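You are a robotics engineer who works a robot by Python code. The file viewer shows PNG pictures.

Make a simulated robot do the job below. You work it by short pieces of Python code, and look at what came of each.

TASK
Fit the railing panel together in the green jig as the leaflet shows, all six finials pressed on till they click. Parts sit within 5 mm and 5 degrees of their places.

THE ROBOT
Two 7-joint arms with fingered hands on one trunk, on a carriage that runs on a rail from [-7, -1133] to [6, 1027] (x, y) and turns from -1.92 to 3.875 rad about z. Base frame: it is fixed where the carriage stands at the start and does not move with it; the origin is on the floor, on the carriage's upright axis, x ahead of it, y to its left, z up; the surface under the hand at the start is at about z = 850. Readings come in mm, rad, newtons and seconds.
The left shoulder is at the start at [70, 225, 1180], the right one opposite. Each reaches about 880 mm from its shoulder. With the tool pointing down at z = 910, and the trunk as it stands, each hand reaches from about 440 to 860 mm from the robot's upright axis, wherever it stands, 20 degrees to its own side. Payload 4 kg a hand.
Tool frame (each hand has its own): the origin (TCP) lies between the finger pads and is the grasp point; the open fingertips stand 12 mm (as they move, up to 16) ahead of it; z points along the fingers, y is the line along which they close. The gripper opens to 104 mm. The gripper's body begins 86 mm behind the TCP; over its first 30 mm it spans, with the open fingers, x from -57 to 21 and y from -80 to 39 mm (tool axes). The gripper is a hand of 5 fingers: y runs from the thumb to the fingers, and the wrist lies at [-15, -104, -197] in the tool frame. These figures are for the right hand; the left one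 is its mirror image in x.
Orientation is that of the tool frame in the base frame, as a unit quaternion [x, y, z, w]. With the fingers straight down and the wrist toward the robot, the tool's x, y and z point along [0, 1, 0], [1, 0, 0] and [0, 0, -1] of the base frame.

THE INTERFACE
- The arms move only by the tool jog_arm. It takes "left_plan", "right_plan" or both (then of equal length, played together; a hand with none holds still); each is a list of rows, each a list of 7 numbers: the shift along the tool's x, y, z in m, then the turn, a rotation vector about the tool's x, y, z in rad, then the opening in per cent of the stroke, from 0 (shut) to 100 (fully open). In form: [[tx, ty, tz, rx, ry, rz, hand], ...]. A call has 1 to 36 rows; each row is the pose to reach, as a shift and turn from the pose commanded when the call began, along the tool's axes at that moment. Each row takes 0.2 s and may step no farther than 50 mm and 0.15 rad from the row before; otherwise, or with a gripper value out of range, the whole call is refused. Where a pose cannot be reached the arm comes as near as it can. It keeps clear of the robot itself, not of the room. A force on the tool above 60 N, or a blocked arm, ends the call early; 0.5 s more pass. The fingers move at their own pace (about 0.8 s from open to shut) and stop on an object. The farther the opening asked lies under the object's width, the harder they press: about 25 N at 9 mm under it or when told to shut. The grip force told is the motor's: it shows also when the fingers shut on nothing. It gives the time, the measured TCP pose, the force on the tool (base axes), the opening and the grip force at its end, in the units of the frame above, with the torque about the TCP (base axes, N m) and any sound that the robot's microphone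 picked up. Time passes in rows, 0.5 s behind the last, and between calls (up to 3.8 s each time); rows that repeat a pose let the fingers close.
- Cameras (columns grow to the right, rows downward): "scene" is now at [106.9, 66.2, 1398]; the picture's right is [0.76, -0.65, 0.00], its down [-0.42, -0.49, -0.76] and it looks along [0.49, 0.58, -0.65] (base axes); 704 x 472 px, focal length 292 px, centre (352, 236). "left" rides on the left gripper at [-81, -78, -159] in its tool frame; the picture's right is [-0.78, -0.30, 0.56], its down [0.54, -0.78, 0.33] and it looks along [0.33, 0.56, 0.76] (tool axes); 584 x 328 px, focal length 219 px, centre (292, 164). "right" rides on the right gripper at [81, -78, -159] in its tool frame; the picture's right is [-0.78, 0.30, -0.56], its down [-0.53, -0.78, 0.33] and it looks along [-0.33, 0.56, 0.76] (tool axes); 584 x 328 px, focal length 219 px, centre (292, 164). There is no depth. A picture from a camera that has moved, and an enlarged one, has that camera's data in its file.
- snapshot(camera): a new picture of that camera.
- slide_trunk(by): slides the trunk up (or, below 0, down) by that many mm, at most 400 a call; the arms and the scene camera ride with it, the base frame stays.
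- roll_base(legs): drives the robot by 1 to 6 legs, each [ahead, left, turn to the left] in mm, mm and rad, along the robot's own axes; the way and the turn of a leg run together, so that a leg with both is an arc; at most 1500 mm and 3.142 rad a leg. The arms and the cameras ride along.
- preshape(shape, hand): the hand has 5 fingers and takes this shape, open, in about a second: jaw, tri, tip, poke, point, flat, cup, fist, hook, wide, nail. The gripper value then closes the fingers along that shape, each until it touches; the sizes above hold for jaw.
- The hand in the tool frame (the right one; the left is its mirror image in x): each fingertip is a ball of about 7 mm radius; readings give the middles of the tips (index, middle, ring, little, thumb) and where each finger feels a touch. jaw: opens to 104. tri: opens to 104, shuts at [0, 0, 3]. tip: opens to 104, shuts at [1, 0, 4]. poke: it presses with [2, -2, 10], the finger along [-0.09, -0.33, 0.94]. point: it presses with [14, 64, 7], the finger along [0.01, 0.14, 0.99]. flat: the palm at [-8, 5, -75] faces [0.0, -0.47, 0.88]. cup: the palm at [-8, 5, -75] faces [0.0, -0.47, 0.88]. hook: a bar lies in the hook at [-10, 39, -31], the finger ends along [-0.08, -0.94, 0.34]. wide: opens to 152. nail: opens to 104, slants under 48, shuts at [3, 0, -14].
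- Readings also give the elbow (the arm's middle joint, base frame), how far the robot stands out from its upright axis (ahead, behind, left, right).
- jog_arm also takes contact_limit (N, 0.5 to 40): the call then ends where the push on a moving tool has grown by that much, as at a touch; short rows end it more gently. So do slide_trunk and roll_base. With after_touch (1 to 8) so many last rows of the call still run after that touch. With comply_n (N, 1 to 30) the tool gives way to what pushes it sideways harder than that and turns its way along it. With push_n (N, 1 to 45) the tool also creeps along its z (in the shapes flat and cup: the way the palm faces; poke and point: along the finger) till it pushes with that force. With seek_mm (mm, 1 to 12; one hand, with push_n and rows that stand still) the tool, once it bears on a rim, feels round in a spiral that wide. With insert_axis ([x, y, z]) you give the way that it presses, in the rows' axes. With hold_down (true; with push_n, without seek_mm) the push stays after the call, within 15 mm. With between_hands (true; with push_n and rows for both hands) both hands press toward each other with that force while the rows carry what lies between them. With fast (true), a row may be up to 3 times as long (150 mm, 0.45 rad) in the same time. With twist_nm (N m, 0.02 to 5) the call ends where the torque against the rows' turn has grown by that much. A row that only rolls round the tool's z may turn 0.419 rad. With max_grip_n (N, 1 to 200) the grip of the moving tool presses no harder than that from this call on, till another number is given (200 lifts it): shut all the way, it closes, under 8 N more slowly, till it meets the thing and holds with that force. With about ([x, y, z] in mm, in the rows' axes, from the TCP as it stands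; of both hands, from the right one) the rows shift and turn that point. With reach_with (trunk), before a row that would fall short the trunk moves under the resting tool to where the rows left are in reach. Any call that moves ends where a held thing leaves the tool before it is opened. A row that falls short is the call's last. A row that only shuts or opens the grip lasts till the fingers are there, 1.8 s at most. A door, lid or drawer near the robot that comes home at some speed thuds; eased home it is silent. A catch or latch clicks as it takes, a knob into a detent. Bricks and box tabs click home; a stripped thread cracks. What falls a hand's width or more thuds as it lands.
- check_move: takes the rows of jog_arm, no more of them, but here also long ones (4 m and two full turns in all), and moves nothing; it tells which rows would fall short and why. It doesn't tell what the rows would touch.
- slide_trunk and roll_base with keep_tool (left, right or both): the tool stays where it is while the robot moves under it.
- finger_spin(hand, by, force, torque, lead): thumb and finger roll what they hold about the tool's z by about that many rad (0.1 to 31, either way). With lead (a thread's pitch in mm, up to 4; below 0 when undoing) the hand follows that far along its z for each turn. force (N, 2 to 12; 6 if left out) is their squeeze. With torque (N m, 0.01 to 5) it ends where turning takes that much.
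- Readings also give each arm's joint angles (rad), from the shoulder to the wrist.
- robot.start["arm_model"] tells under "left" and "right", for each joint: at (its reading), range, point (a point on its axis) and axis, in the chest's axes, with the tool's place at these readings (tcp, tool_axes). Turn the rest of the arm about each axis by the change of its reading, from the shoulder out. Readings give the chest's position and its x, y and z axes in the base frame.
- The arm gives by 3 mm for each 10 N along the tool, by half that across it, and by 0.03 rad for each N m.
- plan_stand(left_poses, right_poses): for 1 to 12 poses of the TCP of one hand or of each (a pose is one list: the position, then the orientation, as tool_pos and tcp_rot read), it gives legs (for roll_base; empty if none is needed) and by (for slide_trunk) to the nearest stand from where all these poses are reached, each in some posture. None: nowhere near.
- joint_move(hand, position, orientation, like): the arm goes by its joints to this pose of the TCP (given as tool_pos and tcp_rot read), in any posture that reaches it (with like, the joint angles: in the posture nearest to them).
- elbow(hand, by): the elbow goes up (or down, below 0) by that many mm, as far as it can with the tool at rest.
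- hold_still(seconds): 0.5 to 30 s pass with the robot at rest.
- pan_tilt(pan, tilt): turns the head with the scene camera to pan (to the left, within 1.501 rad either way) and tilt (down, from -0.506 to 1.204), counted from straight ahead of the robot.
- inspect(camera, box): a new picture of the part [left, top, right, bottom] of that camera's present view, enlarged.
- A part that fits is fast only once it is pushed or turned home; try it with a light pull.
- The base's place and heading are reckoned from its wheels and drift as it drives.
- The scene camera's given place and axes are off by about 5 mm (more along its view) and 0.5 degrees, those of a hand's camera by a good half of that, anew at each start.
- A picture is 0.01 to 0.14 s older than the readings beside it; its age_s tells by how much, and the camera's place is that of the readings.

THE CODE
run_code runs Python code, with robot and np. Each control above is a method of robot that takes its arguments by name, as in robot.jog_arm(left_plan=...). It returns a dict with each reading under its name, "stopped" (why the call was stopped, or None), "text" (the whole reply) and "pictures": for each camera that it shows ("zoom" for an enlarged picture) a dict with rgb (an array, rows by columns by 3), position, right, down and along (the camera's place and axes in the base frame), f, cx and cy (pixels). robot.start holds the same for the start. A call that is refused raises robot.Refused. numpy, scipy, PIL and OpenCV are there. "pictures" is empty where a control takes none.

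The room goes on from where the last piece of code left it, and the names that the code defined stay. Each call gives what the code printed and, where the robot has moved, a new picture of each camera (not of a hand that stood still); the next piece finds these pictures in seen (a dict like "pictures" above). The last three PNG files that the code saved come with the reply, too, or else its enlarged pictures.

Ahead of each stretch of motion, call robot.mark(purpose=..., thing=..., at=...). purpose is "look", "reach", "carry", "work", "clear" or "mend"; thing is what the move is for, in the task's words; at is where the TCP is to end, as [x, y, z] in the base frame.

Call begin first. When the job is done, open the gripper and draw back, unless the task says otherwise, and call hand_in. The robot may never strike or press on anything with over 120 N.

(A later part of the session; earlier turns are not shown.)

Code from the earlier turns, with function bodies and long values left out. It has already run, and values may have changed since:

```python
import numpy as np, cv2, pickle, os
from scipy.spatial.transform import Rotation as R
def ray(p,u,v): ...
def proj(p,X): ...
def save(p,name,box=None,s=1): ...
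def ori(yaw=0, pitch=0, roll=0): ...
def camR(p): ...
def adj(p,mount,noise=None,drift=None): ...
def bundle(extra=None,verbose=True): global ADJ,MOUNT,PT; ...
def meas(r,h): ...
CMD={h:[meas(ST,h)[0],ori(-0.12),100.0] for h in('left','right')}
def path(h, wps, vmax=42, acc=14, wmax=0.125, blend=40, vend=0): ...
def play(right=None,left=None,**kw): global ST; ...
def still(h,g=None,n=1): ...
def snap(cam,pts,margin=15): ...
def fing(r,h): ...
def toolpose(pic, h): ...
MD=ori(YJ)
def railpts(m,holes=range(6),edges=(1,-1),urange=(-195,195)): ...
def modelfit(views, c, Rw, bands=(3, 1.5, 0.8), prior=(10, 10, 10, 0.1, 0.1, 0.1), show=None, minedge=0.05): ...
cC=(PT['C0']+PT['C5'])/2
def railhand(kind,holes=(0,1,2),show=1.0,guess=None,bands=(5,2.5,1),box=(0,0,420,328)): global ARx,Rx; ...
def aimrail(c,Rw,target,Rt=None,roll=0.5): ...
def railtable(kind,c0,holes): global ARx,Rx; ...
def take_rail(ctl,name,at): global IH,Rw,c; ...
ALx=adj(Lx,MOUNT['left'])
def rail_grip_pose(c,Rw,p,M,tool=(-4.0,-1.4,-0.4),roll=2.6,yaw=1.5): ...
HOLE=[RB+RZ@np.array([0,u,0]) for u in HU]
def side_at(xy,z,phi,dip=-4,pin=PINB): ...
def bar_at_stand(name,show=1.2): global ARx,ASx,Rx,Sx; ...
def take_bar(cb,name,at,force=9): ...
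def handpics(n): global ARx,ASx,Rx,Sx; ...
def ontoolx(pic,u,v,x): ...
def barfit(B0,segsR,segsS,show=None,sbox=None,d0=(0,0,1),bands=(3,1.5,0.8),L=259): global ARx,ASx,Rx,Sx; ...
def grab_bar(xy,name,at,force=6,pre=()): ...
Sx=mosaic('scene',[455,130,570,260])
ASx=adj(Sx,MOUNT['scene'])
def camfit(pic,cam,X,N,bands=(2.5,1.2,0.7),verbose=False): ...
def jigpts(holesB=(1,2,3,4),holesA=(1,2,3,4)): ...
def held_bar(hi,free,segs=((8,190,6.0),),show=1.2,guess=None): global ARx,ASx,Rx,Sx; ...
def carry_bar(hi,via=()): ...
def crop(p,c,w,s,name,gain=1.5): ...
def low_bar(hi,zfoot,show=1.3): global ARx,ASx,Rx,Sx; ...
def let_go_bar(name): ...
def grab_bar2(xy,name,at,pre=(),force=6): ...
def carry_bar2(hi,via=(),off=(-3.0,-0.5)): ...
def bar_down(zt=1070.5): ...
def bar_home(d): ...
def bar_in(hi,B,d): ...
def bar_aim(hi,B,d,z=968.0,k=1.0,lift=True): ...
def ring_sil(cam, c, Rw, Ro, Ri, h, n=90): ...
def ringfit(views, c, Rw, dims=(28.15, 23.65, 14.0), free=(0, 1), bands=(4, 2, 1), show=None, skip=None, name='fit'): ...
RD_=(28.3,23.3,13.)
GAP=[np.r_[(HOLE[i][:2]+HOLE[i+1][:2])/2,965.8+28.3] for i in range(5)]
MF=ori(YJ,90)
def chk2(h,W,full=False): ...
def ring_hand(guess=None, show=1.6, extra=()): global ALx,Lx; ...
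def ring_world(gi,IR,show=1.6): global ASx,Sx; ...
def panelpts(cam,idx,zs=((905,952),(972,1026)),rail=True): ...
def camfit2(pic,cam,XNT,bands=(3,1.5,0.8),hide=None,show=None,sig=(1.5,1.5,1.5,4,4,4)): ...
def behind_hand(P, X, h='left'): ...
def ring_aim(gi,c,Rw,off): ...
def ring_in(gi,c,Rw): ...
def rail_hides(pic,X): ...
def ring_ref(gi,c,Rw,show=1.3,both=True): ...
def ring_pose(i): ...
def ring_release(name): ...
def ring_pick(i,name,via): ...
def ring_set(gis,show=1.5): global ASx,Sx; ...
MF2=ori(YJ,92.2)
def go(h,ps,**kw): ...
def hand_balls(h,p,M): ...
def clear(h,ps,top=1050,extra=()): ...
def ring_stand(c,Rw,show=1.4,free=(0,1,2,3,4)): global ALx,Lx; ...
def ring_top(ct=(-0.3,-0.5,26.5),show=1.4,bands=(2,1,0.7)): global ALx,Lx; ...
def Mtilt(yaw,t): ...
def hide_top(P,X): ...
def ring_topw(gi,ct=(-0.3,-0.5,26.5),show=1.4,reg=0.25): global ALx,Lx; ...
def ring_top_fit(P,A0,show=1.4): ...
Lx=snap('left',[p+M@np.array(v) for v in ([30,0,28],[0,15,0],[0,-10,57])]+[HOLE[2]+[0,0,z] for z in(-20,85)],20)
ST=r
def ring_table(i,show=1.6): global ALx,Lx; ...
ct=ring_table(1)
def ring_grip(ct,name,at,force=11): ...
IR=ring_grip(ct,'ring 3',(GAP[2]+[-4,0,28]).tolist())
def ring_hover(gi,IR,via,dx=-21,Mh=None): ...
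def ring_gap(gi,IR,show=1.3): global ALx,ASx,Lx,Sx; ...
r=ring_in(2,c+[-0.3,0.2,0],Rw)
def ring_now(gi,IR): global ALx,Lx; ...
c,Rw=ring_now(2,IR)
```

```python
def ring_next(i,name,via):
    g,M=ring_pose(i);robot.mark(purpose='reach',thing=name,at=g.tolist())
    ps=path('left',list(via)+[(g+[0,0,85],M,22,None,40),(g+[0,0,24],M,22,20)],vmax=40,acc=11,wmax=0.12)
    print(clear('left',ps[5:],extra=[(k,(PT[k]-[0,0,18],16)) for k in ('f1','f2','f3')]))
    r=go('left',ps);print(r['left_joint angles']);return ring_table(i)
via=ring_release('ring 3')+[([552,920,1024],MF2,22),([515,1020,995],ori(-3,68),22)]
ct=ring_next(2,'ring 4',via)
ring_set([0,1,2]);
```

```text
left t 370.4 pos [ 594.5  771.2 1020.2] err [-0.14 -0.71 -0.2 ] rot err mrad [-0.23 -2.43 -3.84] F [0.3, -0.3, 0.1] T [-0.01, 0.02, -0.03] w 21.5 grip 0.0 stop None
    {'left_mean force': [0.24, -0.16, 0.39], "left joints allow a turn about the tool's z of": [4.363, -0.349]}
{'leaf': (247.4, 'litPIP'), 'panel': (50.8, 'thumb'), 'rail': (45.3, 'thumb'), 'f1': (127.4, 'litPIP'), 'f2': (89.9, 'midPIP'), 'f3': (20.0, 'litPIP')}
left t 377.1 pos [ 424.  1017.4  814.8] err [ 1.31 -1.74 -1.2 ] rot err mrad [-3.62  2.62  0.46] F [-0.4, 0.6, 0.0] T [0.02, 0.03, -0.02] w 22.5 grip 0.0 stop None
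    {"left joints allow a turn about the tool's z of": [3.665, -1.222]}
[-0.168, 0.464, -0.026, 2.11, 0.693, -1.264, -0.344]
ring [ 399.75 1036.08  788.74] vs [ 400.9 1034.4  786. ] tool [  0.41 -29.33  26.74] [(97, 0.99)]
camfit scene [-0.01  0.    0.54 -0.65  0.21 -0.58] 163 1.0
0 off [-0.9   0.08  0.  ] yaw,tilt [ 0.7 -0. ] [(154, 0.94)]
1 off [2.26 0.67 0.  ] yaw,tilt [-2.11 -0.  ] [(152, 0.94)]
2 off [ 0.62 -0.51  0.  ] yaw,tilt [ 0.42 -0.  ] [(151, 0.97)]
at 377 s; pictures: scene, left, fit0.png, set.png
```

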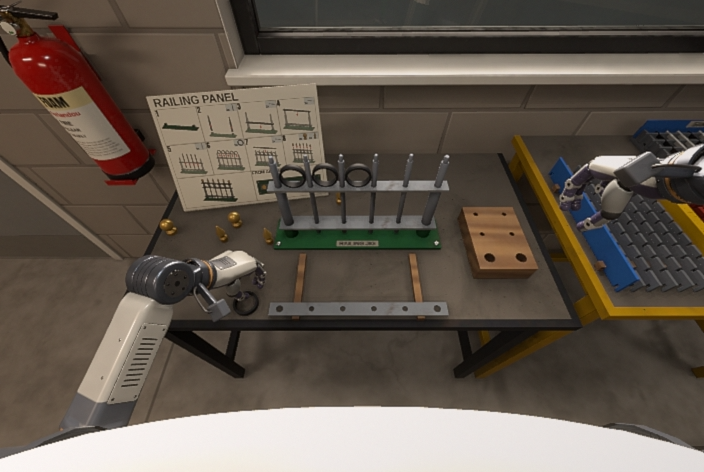

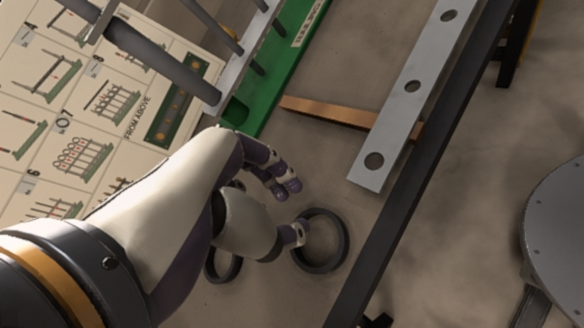

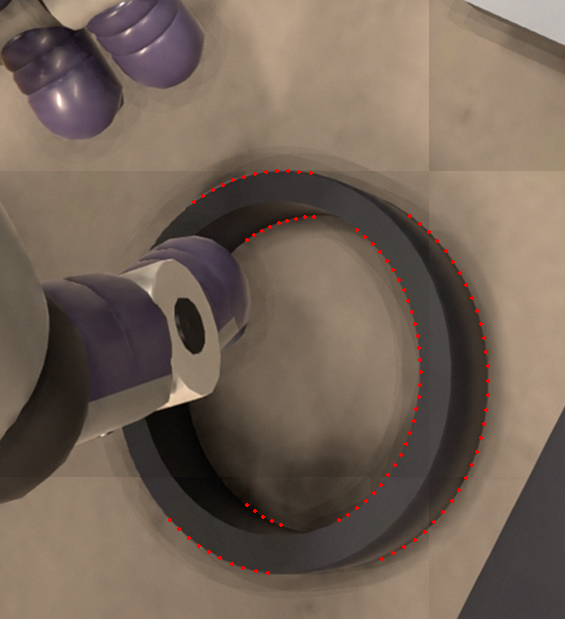

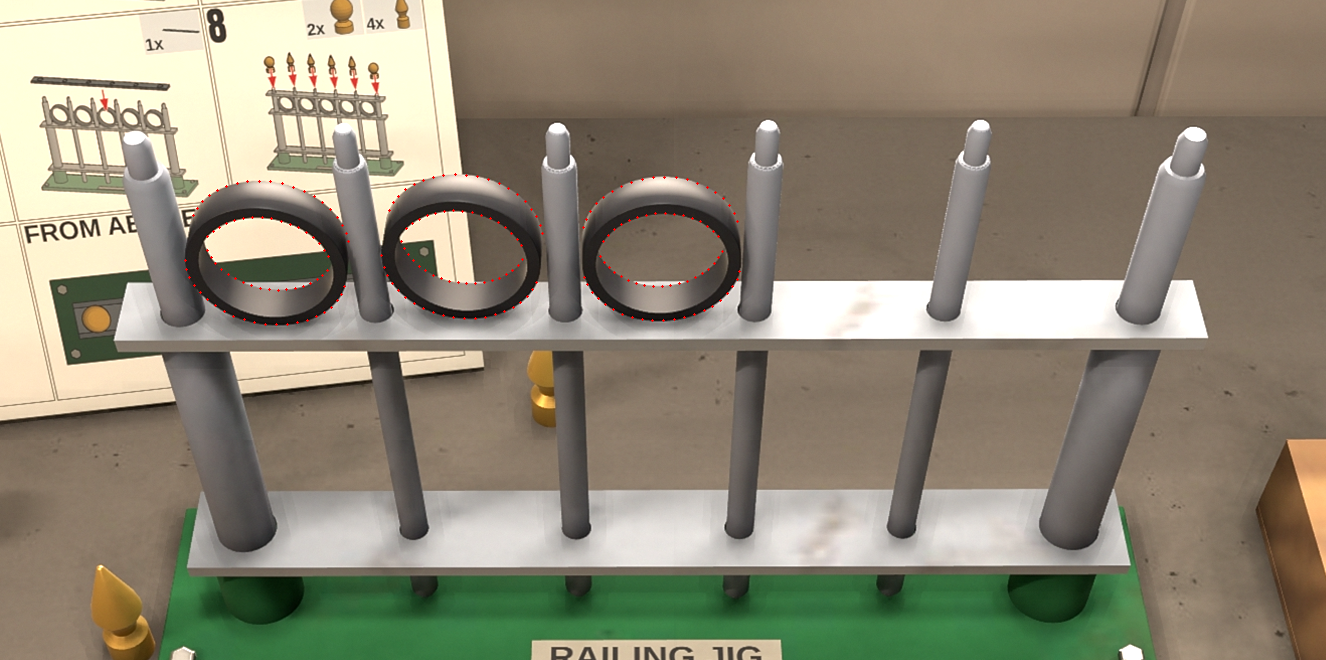

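```python
IR=ring_grip(ct,'ring 4',(GAP[3]+[-4,0,28]).tolist())
if IR is not None and ST.get('left_touch') and abs(np.degrees(IR[1][1,2]))<6:
    p0=CMD['left'][0]
    r=ring_hover(3,IR,[(p0+[6,-4,70],ori(-28,14),0),([535,975,1002],ori(-4,70),0),([558,900,1028],MF2,0)],dx=-23)
    if r.get('left_touch'): c,Rw=ring_gap(3,IR)
```

```text
left t 378.4 pos [ 420.5 1019.4  793.2] err [-0.81 -0.97 -0.26] rot err mrad [-3.62  2.62  0.46] F [-0.2, 0.0, 0.0] T [-0.01, -0.01, -0.01] w 21.5 grip 0.1 stop None
    {"left joints allow a turn about the tool's z of": [3.491, -1.047]}
touch before closing None
left t 380.0 pos [ 420.4 1019.5  793. ] err [-0.91 -0.87 -0.46] rot err mrad [-2.7   0.85  0.46] F [1.2, -0.2, 0.7] T [-0.03, 0.0, 0.0] w 0.3 grip 7.5 stop None
    {'left_mean force': [-0.21, 0.17, 0.1], 'left_touch': [[-7.5, 0.6, 4.6], [9.0, -0.6, 3.1], None, None, [-0.8, -3.7, 2.6]], "left joints allow a turn about the tool's z of": [3.491, -1.047]}
   tips [[-8.4, 3.8, 3.7], [9.7, 6.3, 3.3], [24.5, -7.3, -59.9], [35.8, -7.2, -66.2], [0.3, -8.9, 1.5]] touch [[-7.5, 0.6, 4.6], [9.0, -0.6, 3.1], None, None, [-0.8, -3.7, 2.6]] meanF [-0.21, 0.17, 0.1]
ring in tool [  1.21 -28.46   3.87] axis in tool (deg) [24.06  1.74] [(40, 0.8)]
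left t 381.2 pos [ 421.3 1021.   816.6] err [-0.01  0.63 -1.86] rot err mrad [-2.7   0.85  0.46] F [0.0, 0.8, -0.4] T [-0.02, -0.02, -0.02] w 0.2 grip 11.1 stop None
    {'left_touch': [[-8.1, -0.9, 5.2], [8.3, -0.1, 3.2], None, None, [0.3, -3.9, 1.9]], "left joints allow a turn about the tool's z of": [3.665, -1.222]}
   tips [[-8.7, 2.9, 3.9], [9.7, 5.6, 3.1], [25.6, -5.1, -64.8], [37.4, -5.0, -70.8], [1.3, -10.0, 3.7]] touch [[-8.1, -0.9, 5.2], [8.3, -0.1, 3.2], None, None, [0.3, -3.9, 1.9]] meanF None
ring in tool [  5.02 -28.27   9.57] axis in tool (deg) [1.78 2.72] [(72, 0.88)]
left t 387.2 pos [ 573.6  699.5 1023.7] err [ 0.68  0.17 -0.51] rot err mrad [ 0.15 -1.6  -1.36] F [-0.6, -0.1, -0.6] T [-0.02, -0.01, -0.02] w 0.4 grip 11.3 stop None
    {'left_touch': [[-7.3, -1.0, 4.4], [8.8, 1.0, 2.9], None, None, [0.0, -4.3, 2.8]], "left joints allow a turn about the tool's z of": [1.047, 0.0]}
   tips [[-7.9, 3.6, 4.3], [8.3, 5.4, 3.8], [25.3, -3.8, -65.2], [37.4, -5.0, -70.8], [1.4, -8.4, 2.4]] touch [[-7.3, -1.0, 4.4], [8.8, 1.0, 2.9], None, None, [0.0, -4.3, 2.8]] meanF None
[0.257, -0.106, -0.871, 1.374, 0.899, 1.011, -1.117]
camfit2 left [  1.27  -0.96  -3.57   5.25 -31.89   0.2 ] 258 0.69
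camfit scene [-0.02  0.    0.63 -0.5   0.26 -0.39] 120 1.0
start [-22.49  -0.     2.18] kinematic [-19.97   1.23   1.75]
off [-20.61  -0.67   2.18] yaw,tilt [-0.63 -0.28] [(69, 0.91)]
off [-19.33  -0.09   2.38] yaw,tilt [-0.55 -0.89] [(69, 0.86), (21, 0.48)]
at 387 s; pictures: scene, left, cam.png, fit0.png, fit1.png
```

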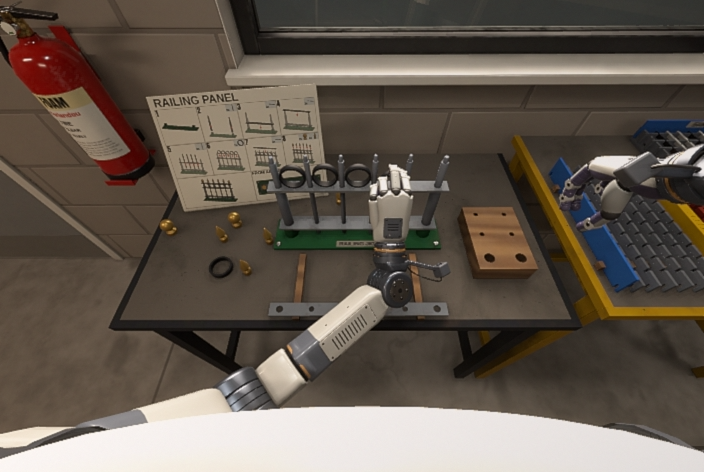

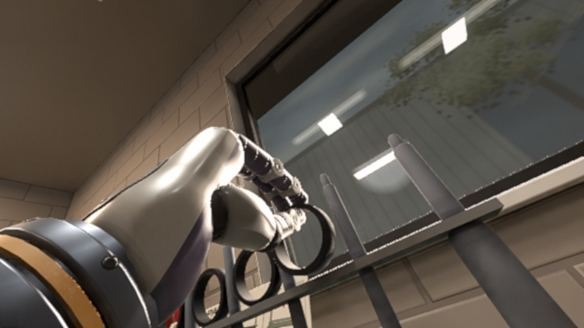

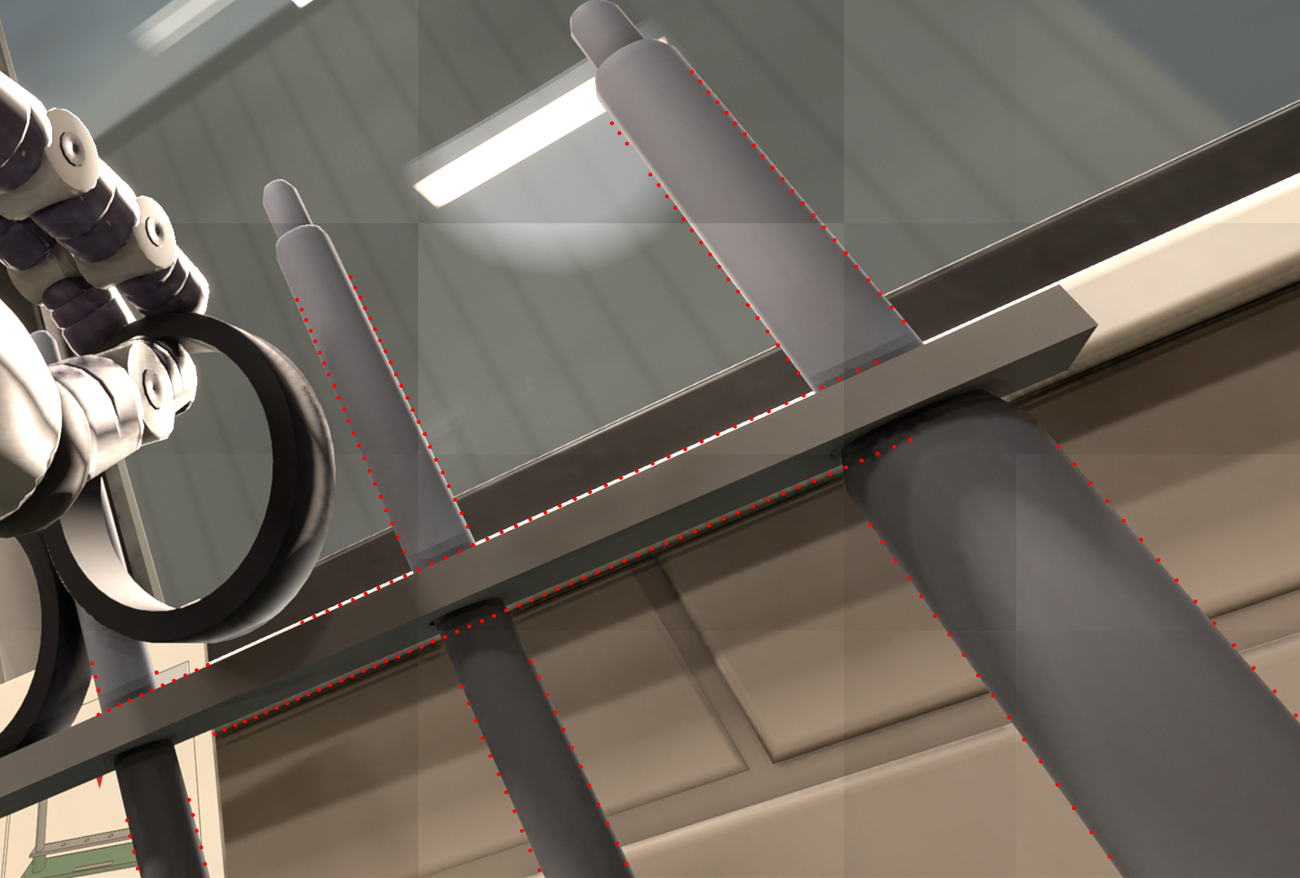

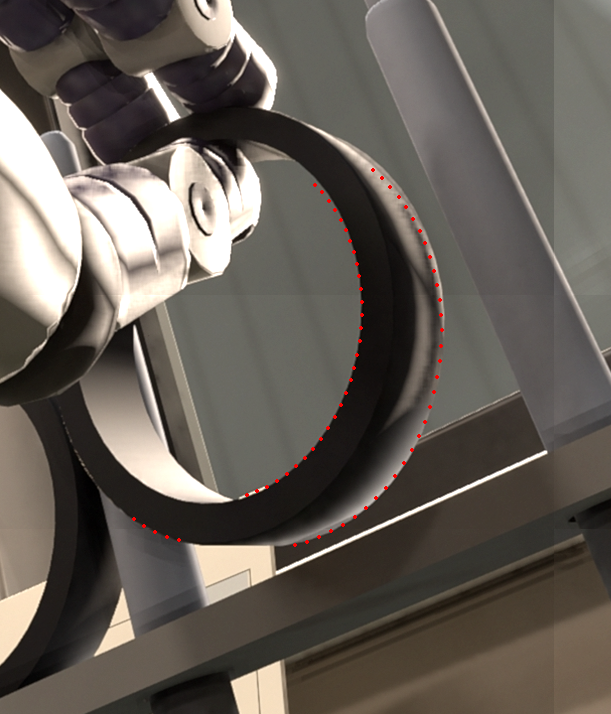

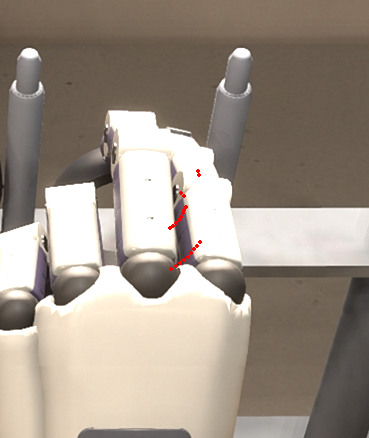

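```python
def ring_inner(gi,show=1.3):
    global ALx
    idx=[i for i in (gi,gi+1,gi+2) if i<6];A0=adj(Lx,MOUNT['left']);p,M=toolpose(Lx,'left')
    def skip(pic,X):
        Y=(X-p)@M;rr=np.hypot(Y[:,0]-1,Y[:,1]+28)
        return (Y[:,1]>-10)|((Y[:,0]>-6)&(Y[:,1]>-44))|((rr>26)&(Y[:,0]<0))
    At=dict(A0);At['position']=M.T@(A0['position']-p)
    for k in ('right','down','along'): At[k]=M.T@A0[k]
    p_,M_=p,M;p=np.zeros(3);M=np.eye(3)
    ct,Rt,_,info=ringfit([At],[1,-28,3.5],R.from_rotvec([0.03,0,0]).as_matrix(),RD_,free=(0,1,3,4),bands=(3,1.5,0.7),skip=skip,show=show,reg=0.15)
    p,M=p_,M_;print('in tool',ct,np.degrees(Rt[:2,2]),info)
    ALx=camfit2(Lx,'left',panelpts(A0['position'],idx),hide=behind_hand,sig=(1.5,1.5,1.5,1.5,1.5,1.5))
    D=camR(ALx)@camR(A0).T;c=ALx['position']+D@(p+M@ct-A0['position']);Rw=D@M@Rt
    print('off',c-GAP[gi],'yaw,tilt',np.degrees(Rw[1:,2]),'kinematic',p+M@(ct+[-1.5,2.0,0.9])-GAP[gi]);return c,Rw
c,Rw=ring_inner(3)
```

```text
in tool [  3.14 -28.68   3.5 ] [-1.43 -4.19] [(44, 1.0)]
camfit2 left [  1.28  -0.93  -3.56   5.18 -31.88   0.04] 257 0.7
off [-22.26  -1.87   1.78] yaw,tilt [-2.05 -0.12] kinematic [-20.8   -2.14   1.71]
at 387 s; pictures: fit0.png
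```

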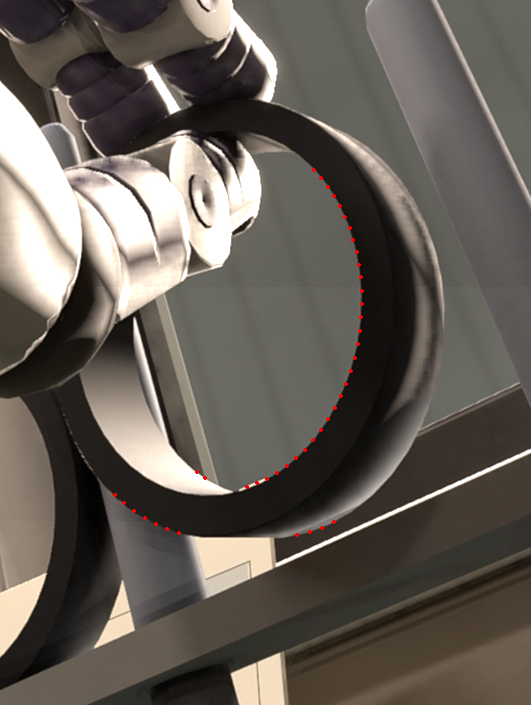

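```python
c=GAP[3]+[-21.2,-1.8,1.8];Rw=ori(-1.5,89.2)
r=ring_in(3,c,Rw)
Lx=snap('left',[GAP[3]+[0,0,45],GAP[3]+[0,45,-35],HOLE[4]+[0,0,70],HOLE[4]],20);save(Lx,'a.png')
```

```text
left t 389.7 pos [ 592.   701.6 1020.6] err [-1.75  0.6   1.78] rot err mrad [ 0.85 -0.65 -1.89] F [0.2, 0.7, 0.6] T [-0.02, -0.03, 0.04] w 0.1 grip 11.2 stop stopped in row 9 (left hand): the force on the tool changed by as much as was asked; the commanded pose now lies on the row's line, as far along as the tool got
    {'left_touch': [[-7.4, 0.3, 3.4], [9.1, 0.9, 4.0], None, None, [0.7, -3.0, 2.4]], "left joints allow a turn about the tool's z of": [1.047, -0.175], 'stopped in row 9 (left hand)': "the force on the tool changed by as much as was asked; the commanded pose now lies on the row's line, as far along as the tool got"}
   tips [[-9.2, 4.3, 3.9], [8.3, 5.4, 3.8], [25.3, -3.8, -65.2], [37.4, -5.0, -70.8], [0.4, -7.4, 2.1]] touch [[-7.4, 0.3, 3.4], [9.1, 0.9, 4.0], None, None, [0.7, -3.0, 2.4]] meanF None
at 390 s; pictures: scene, left, a.png
```

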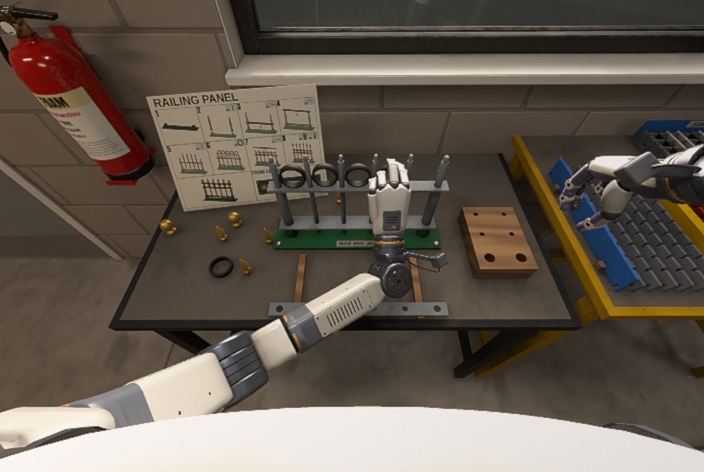

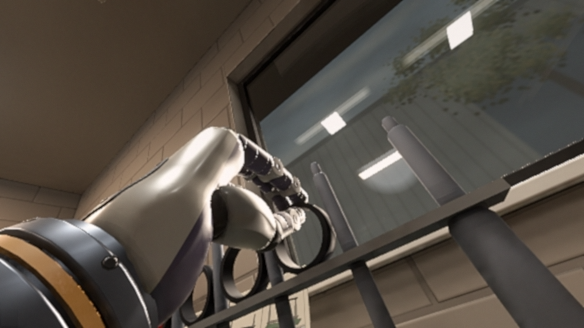

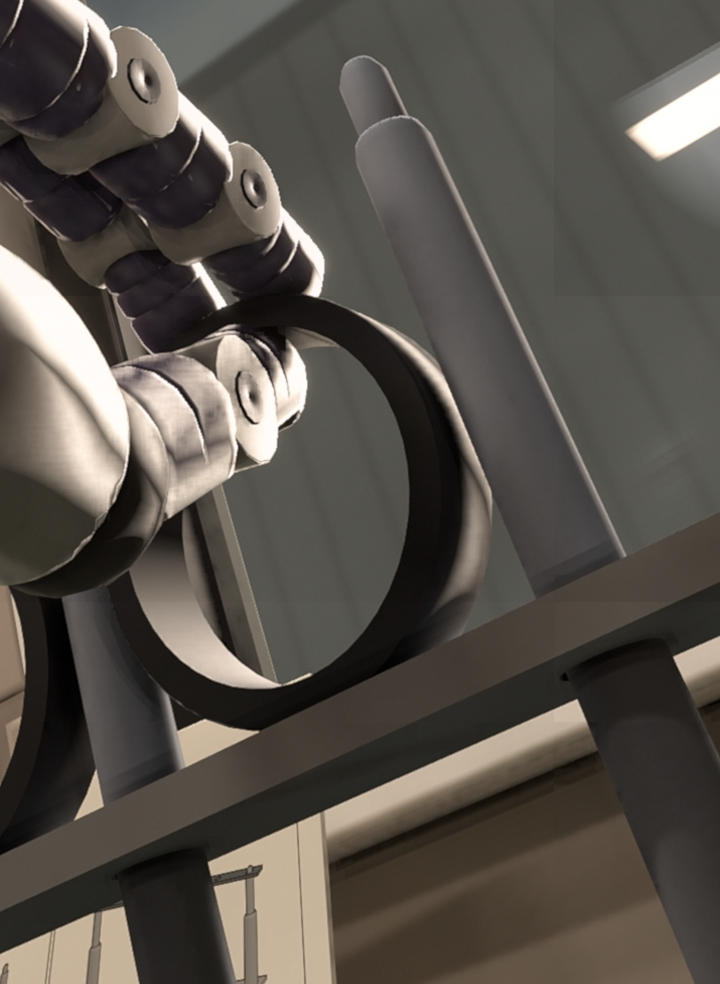

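```python
via=ring_release('ring 4')+[([556,900,1024],MF2,22),([525,1030,995],ori(-4,68),22)]
ct=ring_next(4,'ring 5',via)
ring_set([0,1,2,3]);
g,M=ring_pose(4);G=GAP[4]+[-6,0,27.5]
for dy in (0,60,90):
    o=np.array([0,dy,0])
    W=[(g,M),(g+[0,-4,90],ori(-42,14)),([538,990,1002],ori(-4,70)),([558,900,1028],MF2),(G+[-30,20,6],MF2),(G,MF2),(G+[-36,0,0],MF2)]
    print(dy,chk2('left',[(np.array(w[0],float)+o,w[1]) for w in W])[:140])
```

```text
left t 391.1 pos [ 594.4  701.2 1020.5] err [ 0.65  0.2  -0.1 ] rot err mrad [ 0.85 -0.65 -1.89] F [0.1, -0.8, 1.6] T [0.01, 0.05, -0.02] w 20.6 grip 0.0 stop None
    {'left_mean force': [0.13, -0.32, 0.06], "left joints allow a turn about the tool's z of": [1.047, -0.175]}
{'panel': (49.1, 'thumb'), 'rail': (43.5, 'thumb'), 'f1': (26.8, 'litPIP'), 'f2': (44.5, 'idxPIP'), 'f3': (38.7, 'idxPIP'), 'leaf': (155.7, 'litPIP')}
left t 398.6 pos [ 517.  1098.4  816.9] err [0.3  0.28 0.9 ] rot err mrad [-5.64 -2.05  4.19] F [-0.3, 0.2, 0.1] T [0.01, 0.0, -0.01] w 22.4 grip 0.1 stop None
    {"left joints allow a turn about the tool's z of": [2.618, -2.967]}
[0.188, 0.698, -0.154, 1.642, 1.152, -1.222, -0.749]
ring [ 496.74 1119.04  787.62] vs [ 499.6 1118.5  786. ] tool [ -2.74 -28.03  27.91] [(99, 0.97)]
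camfit scene [ 0.02 -0.    0.27 -0.39  0.04 -0.54] 152 1.0
0 off [-0.96  0.2   0.  ] yaw,tilt [ 0.7 -0. ] [(154, 0.93)]
1 off [2.18 0.82 0.  ] yaw,tilt [-2.04 -0.  ] [(152, 0.94)]
2 off [ 1.18 -0.35  0.  ] yaw,tilt [ 0.34 -0.  ] [(152, 0.95)]
3 off [-0.42 -1.31  0.  ] yaw,tilt [-0.4 -0. ] [(153, 0.92)]
0 every row is in reach
60 every row is in reach
90 every row is in reach
at 399 s; pictures: scene, left, fit0.png, set.png
```

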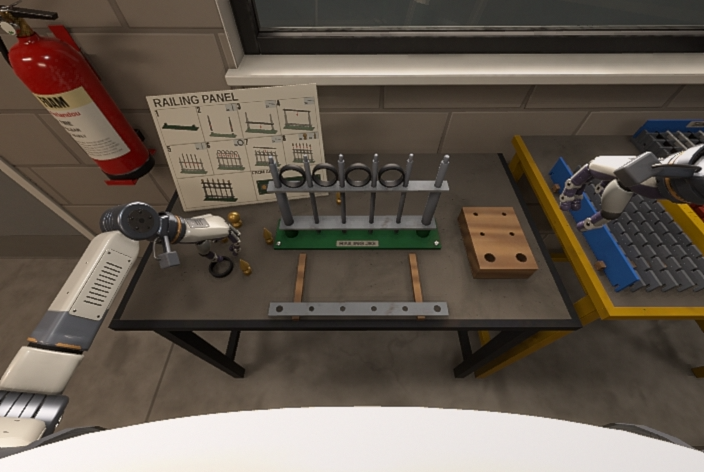

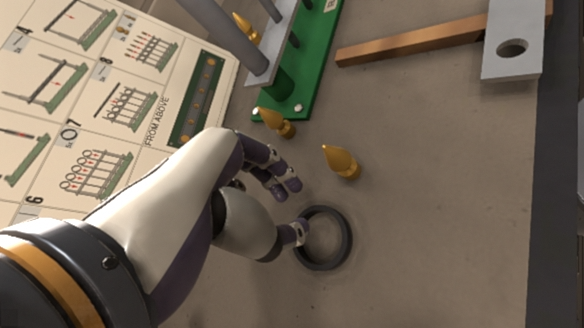

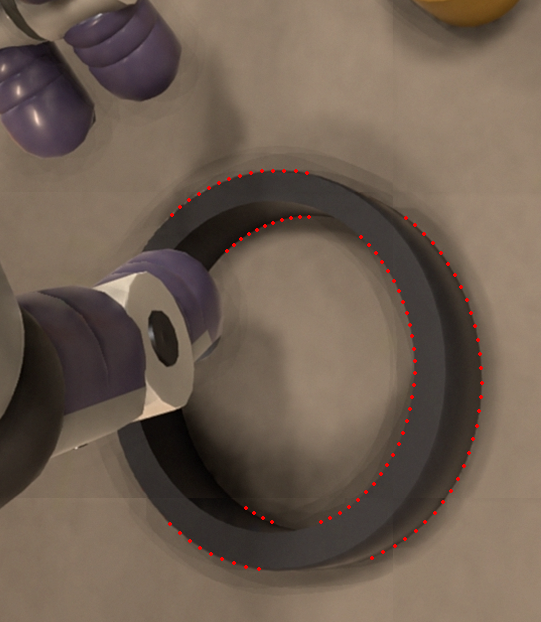

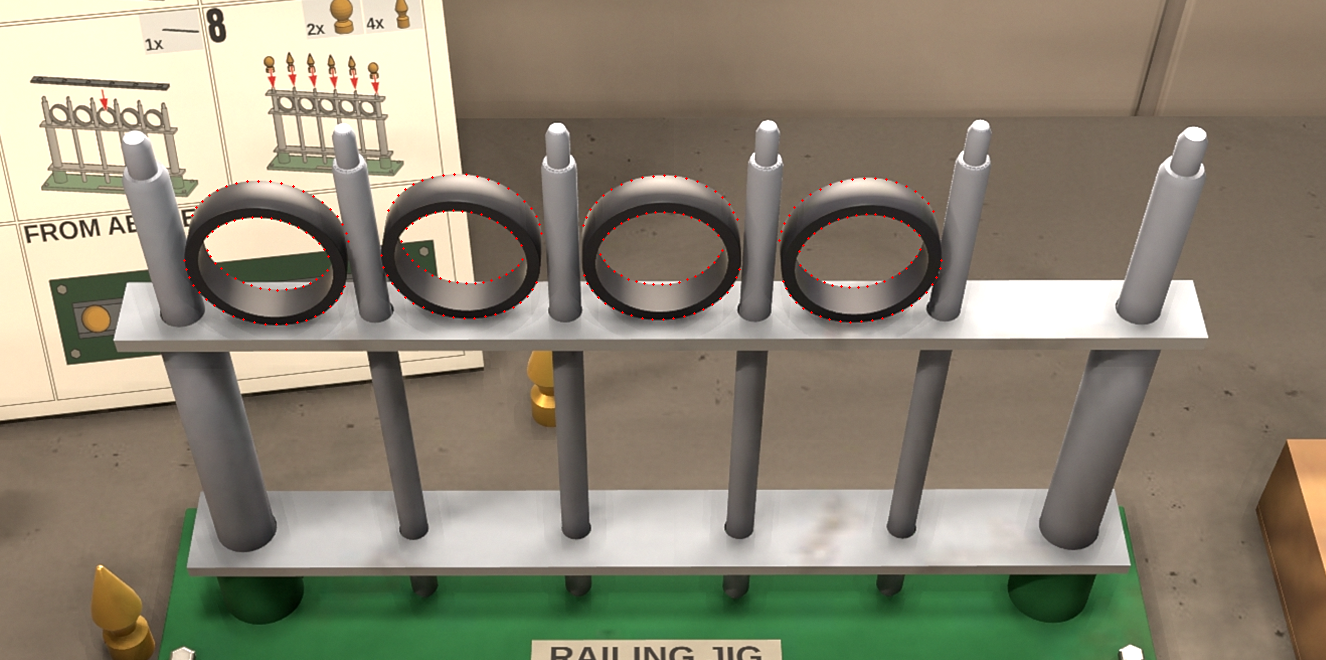

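```python
IR=ring_grip(ct,'ring 5',(GAP[4]+[-6,0,28]).tolist())
if IR is not None and ST.get('left_touch') and abs(np.degrees(IR[1][1,2]))<6:
    p0=CMD['left'][0];IR=(np.array([2.0,-28.0,4.0]),IR[1])
    r=ring_hover(4,IR,[(p0+[0,-4,75],ori(-42,14),0),([538,990,1002],ori(-4,70),0),([558,900,1028],MF2,0)],dx=-23)
    if r.get('left_touch'):
        c=GAP[4]+[-22,0,3]
        Lx=snap('left',[c+[0,0,45],c+[0,35,-30]]+[HOLE[i]+[0,0,z] for i in (4,5) for z in(-60,65)],14)
        c,Rw=ring_inner(4)
```

```text
left t 399.8 pos [ 514.3 1096.   792.3] err [ 0.19 -0.64  0.01] rot err mrad [-5.64 -2.05  4.19] F [0.7, -0.7, -0.3] T [0.01, -0.01, 0.01] w 21.0 grip 0.0 stop None
    {"left joints allow a turn about the tool's z of": [2.618, -2.618]}
touch before closing None
left t 401.5 pos [ 514.2 1096.   791.8] err [ 0.09 -0.64 -0.49] rot err mrad [-7.52 -2.74  4.19] F [0.4, -0.5, 0.1] T [0.01, 0.01, -0.01] w 0.2 grip 7.7 stop None
    {'left_mean force': [0.08, -0.01, 0.25], 'left_touch': [[-6.8, -0.2, 3.5], [8.0, 1.1, 4.4], None, None, [0.1, -4.0, 2.5]], "left joints allow a turn about the tool's z of": [2.618, -2.618]}
   tips [[-7.8, 5.0, 3.6], [7.2, 5.4, 3.4], [24.3, -6.6, -62.3], [35.6, -7.8, -67.6], [-0.3, -10.0, 2.6]] touch [[-6.8, -0.2, 3.5], [8.0, 1.1, 4.4], None, None, [0.1, -4.0, 2.5]] meanF [0.08, -0.01, 0.25]
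ring in tool [  0.1  -28.74   3.97] axis in tool (deg) [-0.57 -0.75] [(75, 0.95)]
left t 402.9 pos [ 514.3 1096.1  818.5] err [ 0.19 -0.54  1.21] rot err mrad [-7.52 -2.74  4.19] F [-0.3, -0.3, -0.3] T [0.01, -0.01, 0.01] w 0.2 grip 11.2 stop None
    {'left_touch': [[-7.6, -0.4, 4.8], [8.0, 0.2, 4.0], None, None, [-0.7, -4.1, 2.3]], "left joints allow a turn about the tool's z of": [2.618, -2.967]}
   tips [[-8.8, 4.4, 4.7], [9.2, 4.7, 4.4], [25.4, -4.3, -65.2], [37.9, -5.3, -70.8], [-0.1, -9.1, 3.4]] touch [[-7.6, -0.4, 4.8], [8.0, 0.2, 4.0], None, None, [-0.7, -4.1, 2.3]] meanF None
ring in tool [ -1.18 -28.05   3.41] axis in tool (deg) [2.62 7.78] [(74, 0.82)]
at 403 s; pictures: scene, left, fit0.png
```

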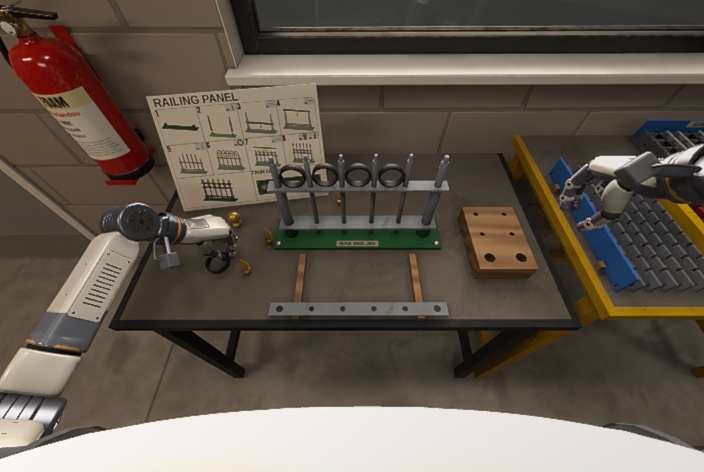

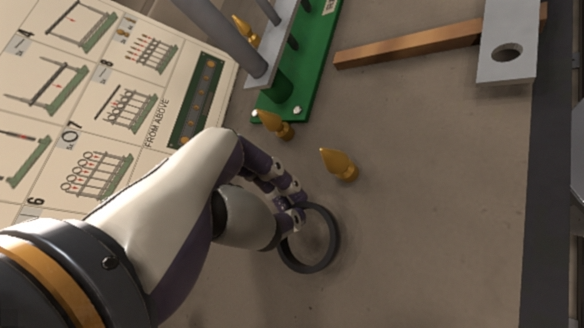

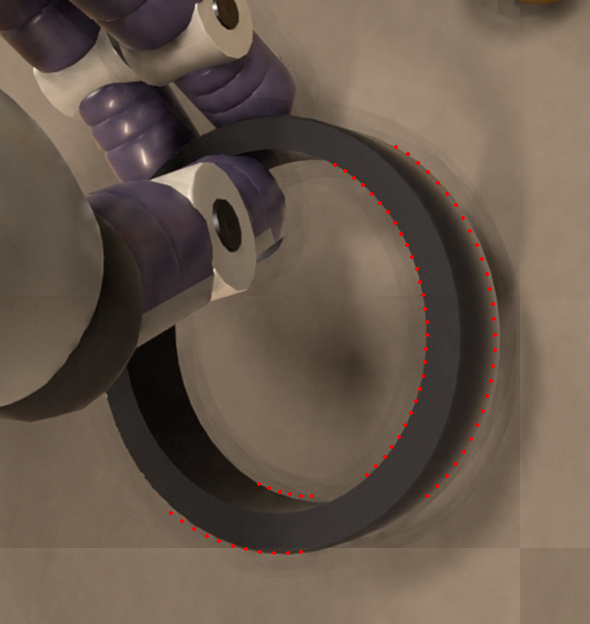

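```python
p0=CMD['left'][0];IR=(np.array([1.5,-28.3,4.0]),IR[1])
r=ring_hover(4,IR,[(p0+[0,-4,75],ori(-42,16),0),([538,990,1002],ori(-4,70),0),([558,900,1028],MF2,0)],dx=-23)
if r.get('left_touch'):
    c=GAP[4]+[-22,0,3]
    Lx=snap('left',[c+[0,0,45],c+[0,35,-30]]+[HOLE[i]+[0,0,z] for i in (4,5) for z in(-60,65)],14)
    c,Rw=ring_inner(4)
    Sx=snap('scene',[HOLE[3]+[0,0,80],HOLE[5]+[0,-40,80],HOLE[5]-[60,0,30]],22);save(Sx,'a.png')
```

```text
left t 411.8 pos [ 572.4  632.  1025.3] err [-0.07 -0.71  1.06] rot err mrad [ 2.15  0.39 -1.33] F [0.2, 0.2, -0.5] T [-0.02, 0.0, -0.01] w 0.2 grip 10.8 stop None
    {'left_touch': [[-7.6, 1.3, 4.0], [8.1, 1.0, 4.1], None, None, [0.0, -3.3, 2.6]], "left joints allow a turn about the tool's z of": [1.745, -0.175]}
   tips [[-8.8, 4.4, 4.7], [9.2, 4.7, 4.4], [25.4, -4.3, -65.2], [37.9, -5.3, -70.8], [-0.8, -7.9, 1.5]] touch [[-7.6, 1.3, 4.0], [8.1, 1.0, 4.1], None, None, [0.0, -3.3, 2.6]] meanF None
[0.78, -0.122, -1.609, 1.161, 1.676, 1.573, -1.278]
in tool [  0.07 -27.77   3.5 ] [-0.02 -7.24] [(40, 1.0)]
camfit2 left [  1.84  -2.39  -5.81   9.51 -38.61  -0.29] 139 0.65
off [-23.09  -1.36   2.61] yaw,tilt [-0.41 -2.73] kinematic [-21.73   0.17   3.37]
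at 412 s; pictures: scene, left, fit0.png, a.png
```

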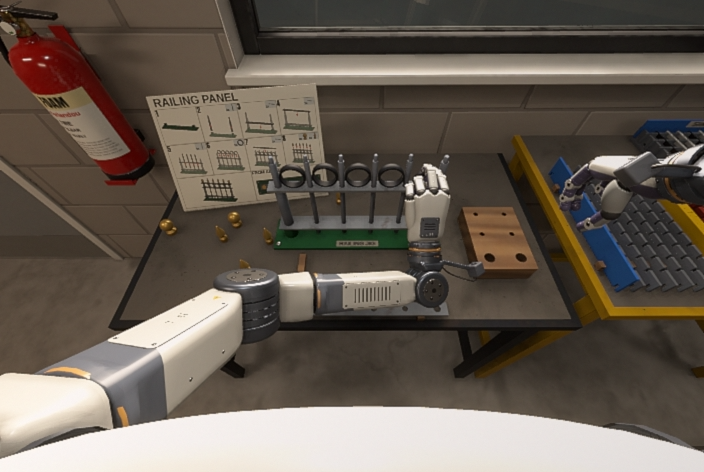

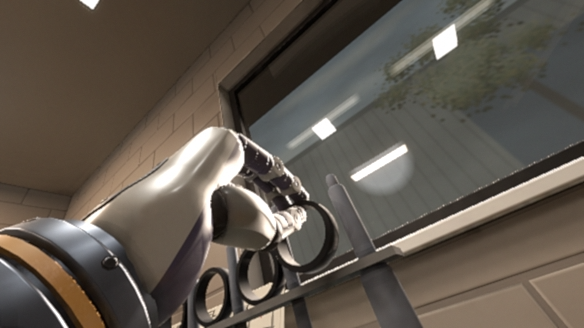

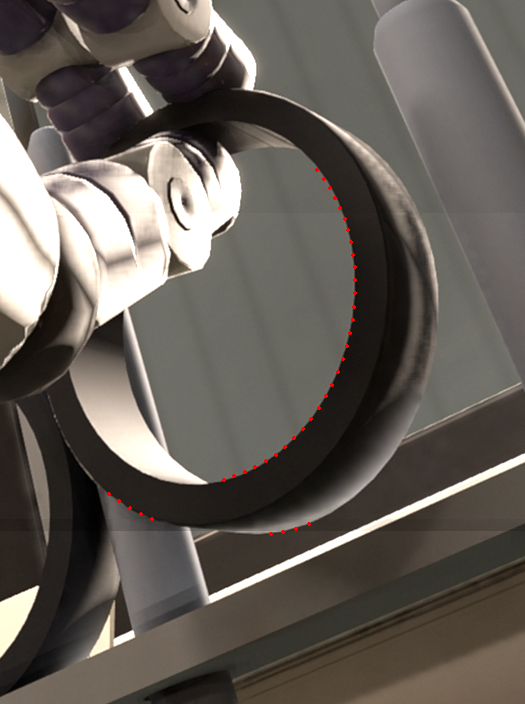

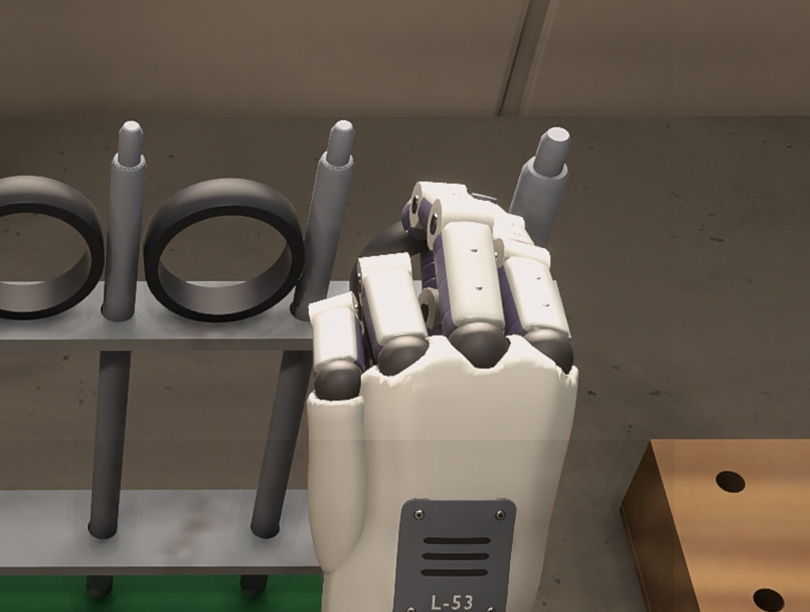

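```python
c=GAP[4]+[-22.3,-0.8,3.0];Rw=ori(-0.4,86.2)
r=ring_in(4,c,Rw)
Lx=snap('left',[GAP[4]+[0,0,45],GAP[4]+[0,45,-35],HOLE[5]+[0,0,70],HOLE[5]],20);save(Lx,'a.png')
```

```text
left t 414.9 pos [ 591.6  631.6 1020.3] err [-1.38 -1.92  2.97] rot err mrad [ 3.49  3.59 -2.55] F [1.4, 0.1, -0.3] T [0.01, -0.01, 0.02] w 0.8 grip 11.5 stop stopped in row 12 (left hand): the force on the tool changed by as much as was asked; the commanded pose now lies on the row's line, as far along as the tool got
    {'left_touch': [[-7.8, 0.4, 3.5], [8.7, 0.3, 3.8], None, None, [0.5, -2.9, 3.5]], "left joints allow a turn about the tool's z of": [1.92, -0.175], 'stopped in row 12 (left hand)': "the force on the tool changed by as much as was asked; the commanded pose now lies on the row's line, as far along as the tool got"}
   tips [[-10.0, 5.3, 4.3], [8.0, 6.3, 3.9], [25.4, -4.3, -65.2], [37.9, -5.3, -70.8], [0.0, -8.2, 2.6]] touch [[-7.8, 0.4, 3.5], [8.7, 0.3, 3.8], None, None, [0.5, -2.9, 3.5]] meanF None
at 415 s; pictures: scene, left, a.png
```

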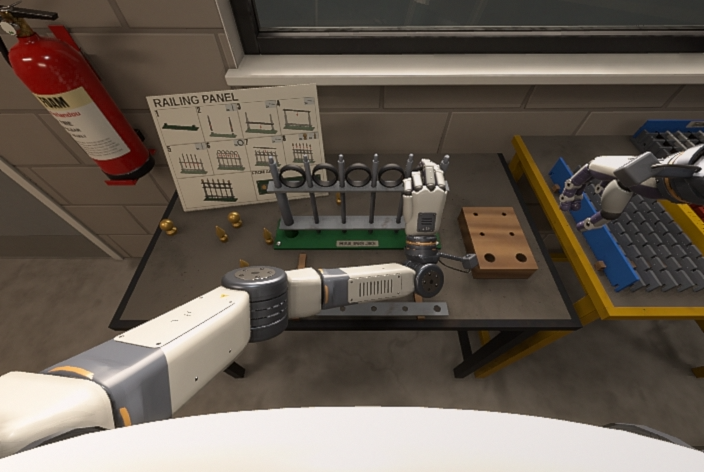

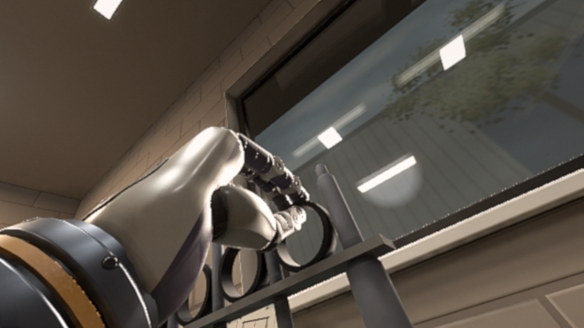

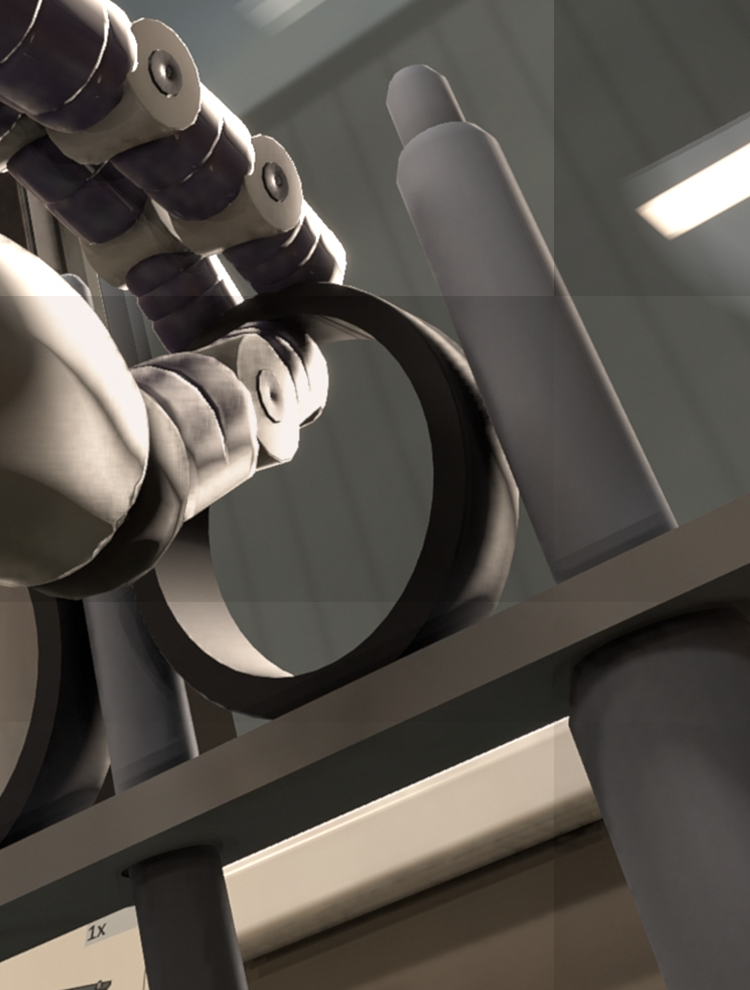

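```python
via=ring_release('ring 5')+[([556,900,1024],MF2,24),([530,1040,995],ori(-4,68),36),([590,1235,905],ori(0,0),42)]
pl=path('left',via,vmax=40,acc=11,wmax=0.12);print(len(pl),chk2('left',pl[:36]))
r=play(left=pl)
print(r['left_joint angles'])
ring_set([0,1,2,3,4])
hv=cC+[1.4,4.0,28]
robot.mark(purpose='reach',thing='top rail',at=(hv-[0,0,28]).tolist())
r=robot.preshape(shape='jaw',hand='right');ST=r;CMD['right'][2]=100
pr=path('right',[([392,700,920],MD,40),(hv,MD,37,22)]);print(chk2('right',pr))
```

```text
left t 416.2 pos [ 591.6  631.7 1020.3] err [-1.38 -1.82 -0.  ] rot err mrad [ 1.6   3.6  -4.65] F [-0.5, 1.2, -1.3] T [0.0, 0.01, -0.01] w 21.1 grip 0.0 stop None
    {'left_mean force': [-0.12, 0.16, 0.13], "left joints allow a turn about the tool's z of": [1.92, -0.175]}
28 left hand would fall short: row 22, 23, 24, 25, 26, 27, 28 (row 22: joint 5 at its end (1 is at the shoulder); short by 7.0 mm and 0.035 rad; another posture of the arm reaches the last pose; with reach_with th
left t 422.4 pos [ 567.1 1160.1  939.6] err [-22.9 -74.9  34.6] rot err mrad [ -18.55 -472.42  -27.12] F [-0.4, 1.2, 0.2] T [0.03, 0.0, -0.01] w 41.2 grip 0.0 stop None
    {'left hand out of reach, approached as far as the arm can': 'row 23 (row 23: joint 3, 5 at its end (1 is at the shoulder); short by 14.0 mm and 0.087 rad)', "left joints allow a turn about the tool's z of": [3.84, 0.0]}
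[1.944, 1.292, -2.574, 1.995, 2.854, 0.604, -1.1]
camfit scene [ 0.01 -0.    0.15 -0.11  0.05 -0.09] 147 1.0
0 off [-0.97  0.57  0.  ] yaw,tilt [ 0.7 -0. ] [(154, 0.93)]
1 off [2.17 1.15 0.  ] yaw,tilt [-2.04 -0.  ] [(152, 0.94)]
2 off [ 1.19 -0.02  0.  ] yaw,tilt [ 0.41 -0.  ] [(150, 0.94)]
3 off [-0.41 -0.95  0.  ] yaw,tilt [-0.39 -0.  ] [(154, 0.9)]
4 off [-0.65 -0.62  0.  ] yaw,tilt [-3.22 -0.  ] [(154, 0.92)]
right hand would fall short: row 6, 7 (row 6: joint 4 at its end (1 is at the shoulder); short by 41.0 mm and 0.0 rad; another posture of the arm reaches the last pose; with reach_with the robot looks for a pla
at 424 s; pictures: scene, right, left, set.png
```

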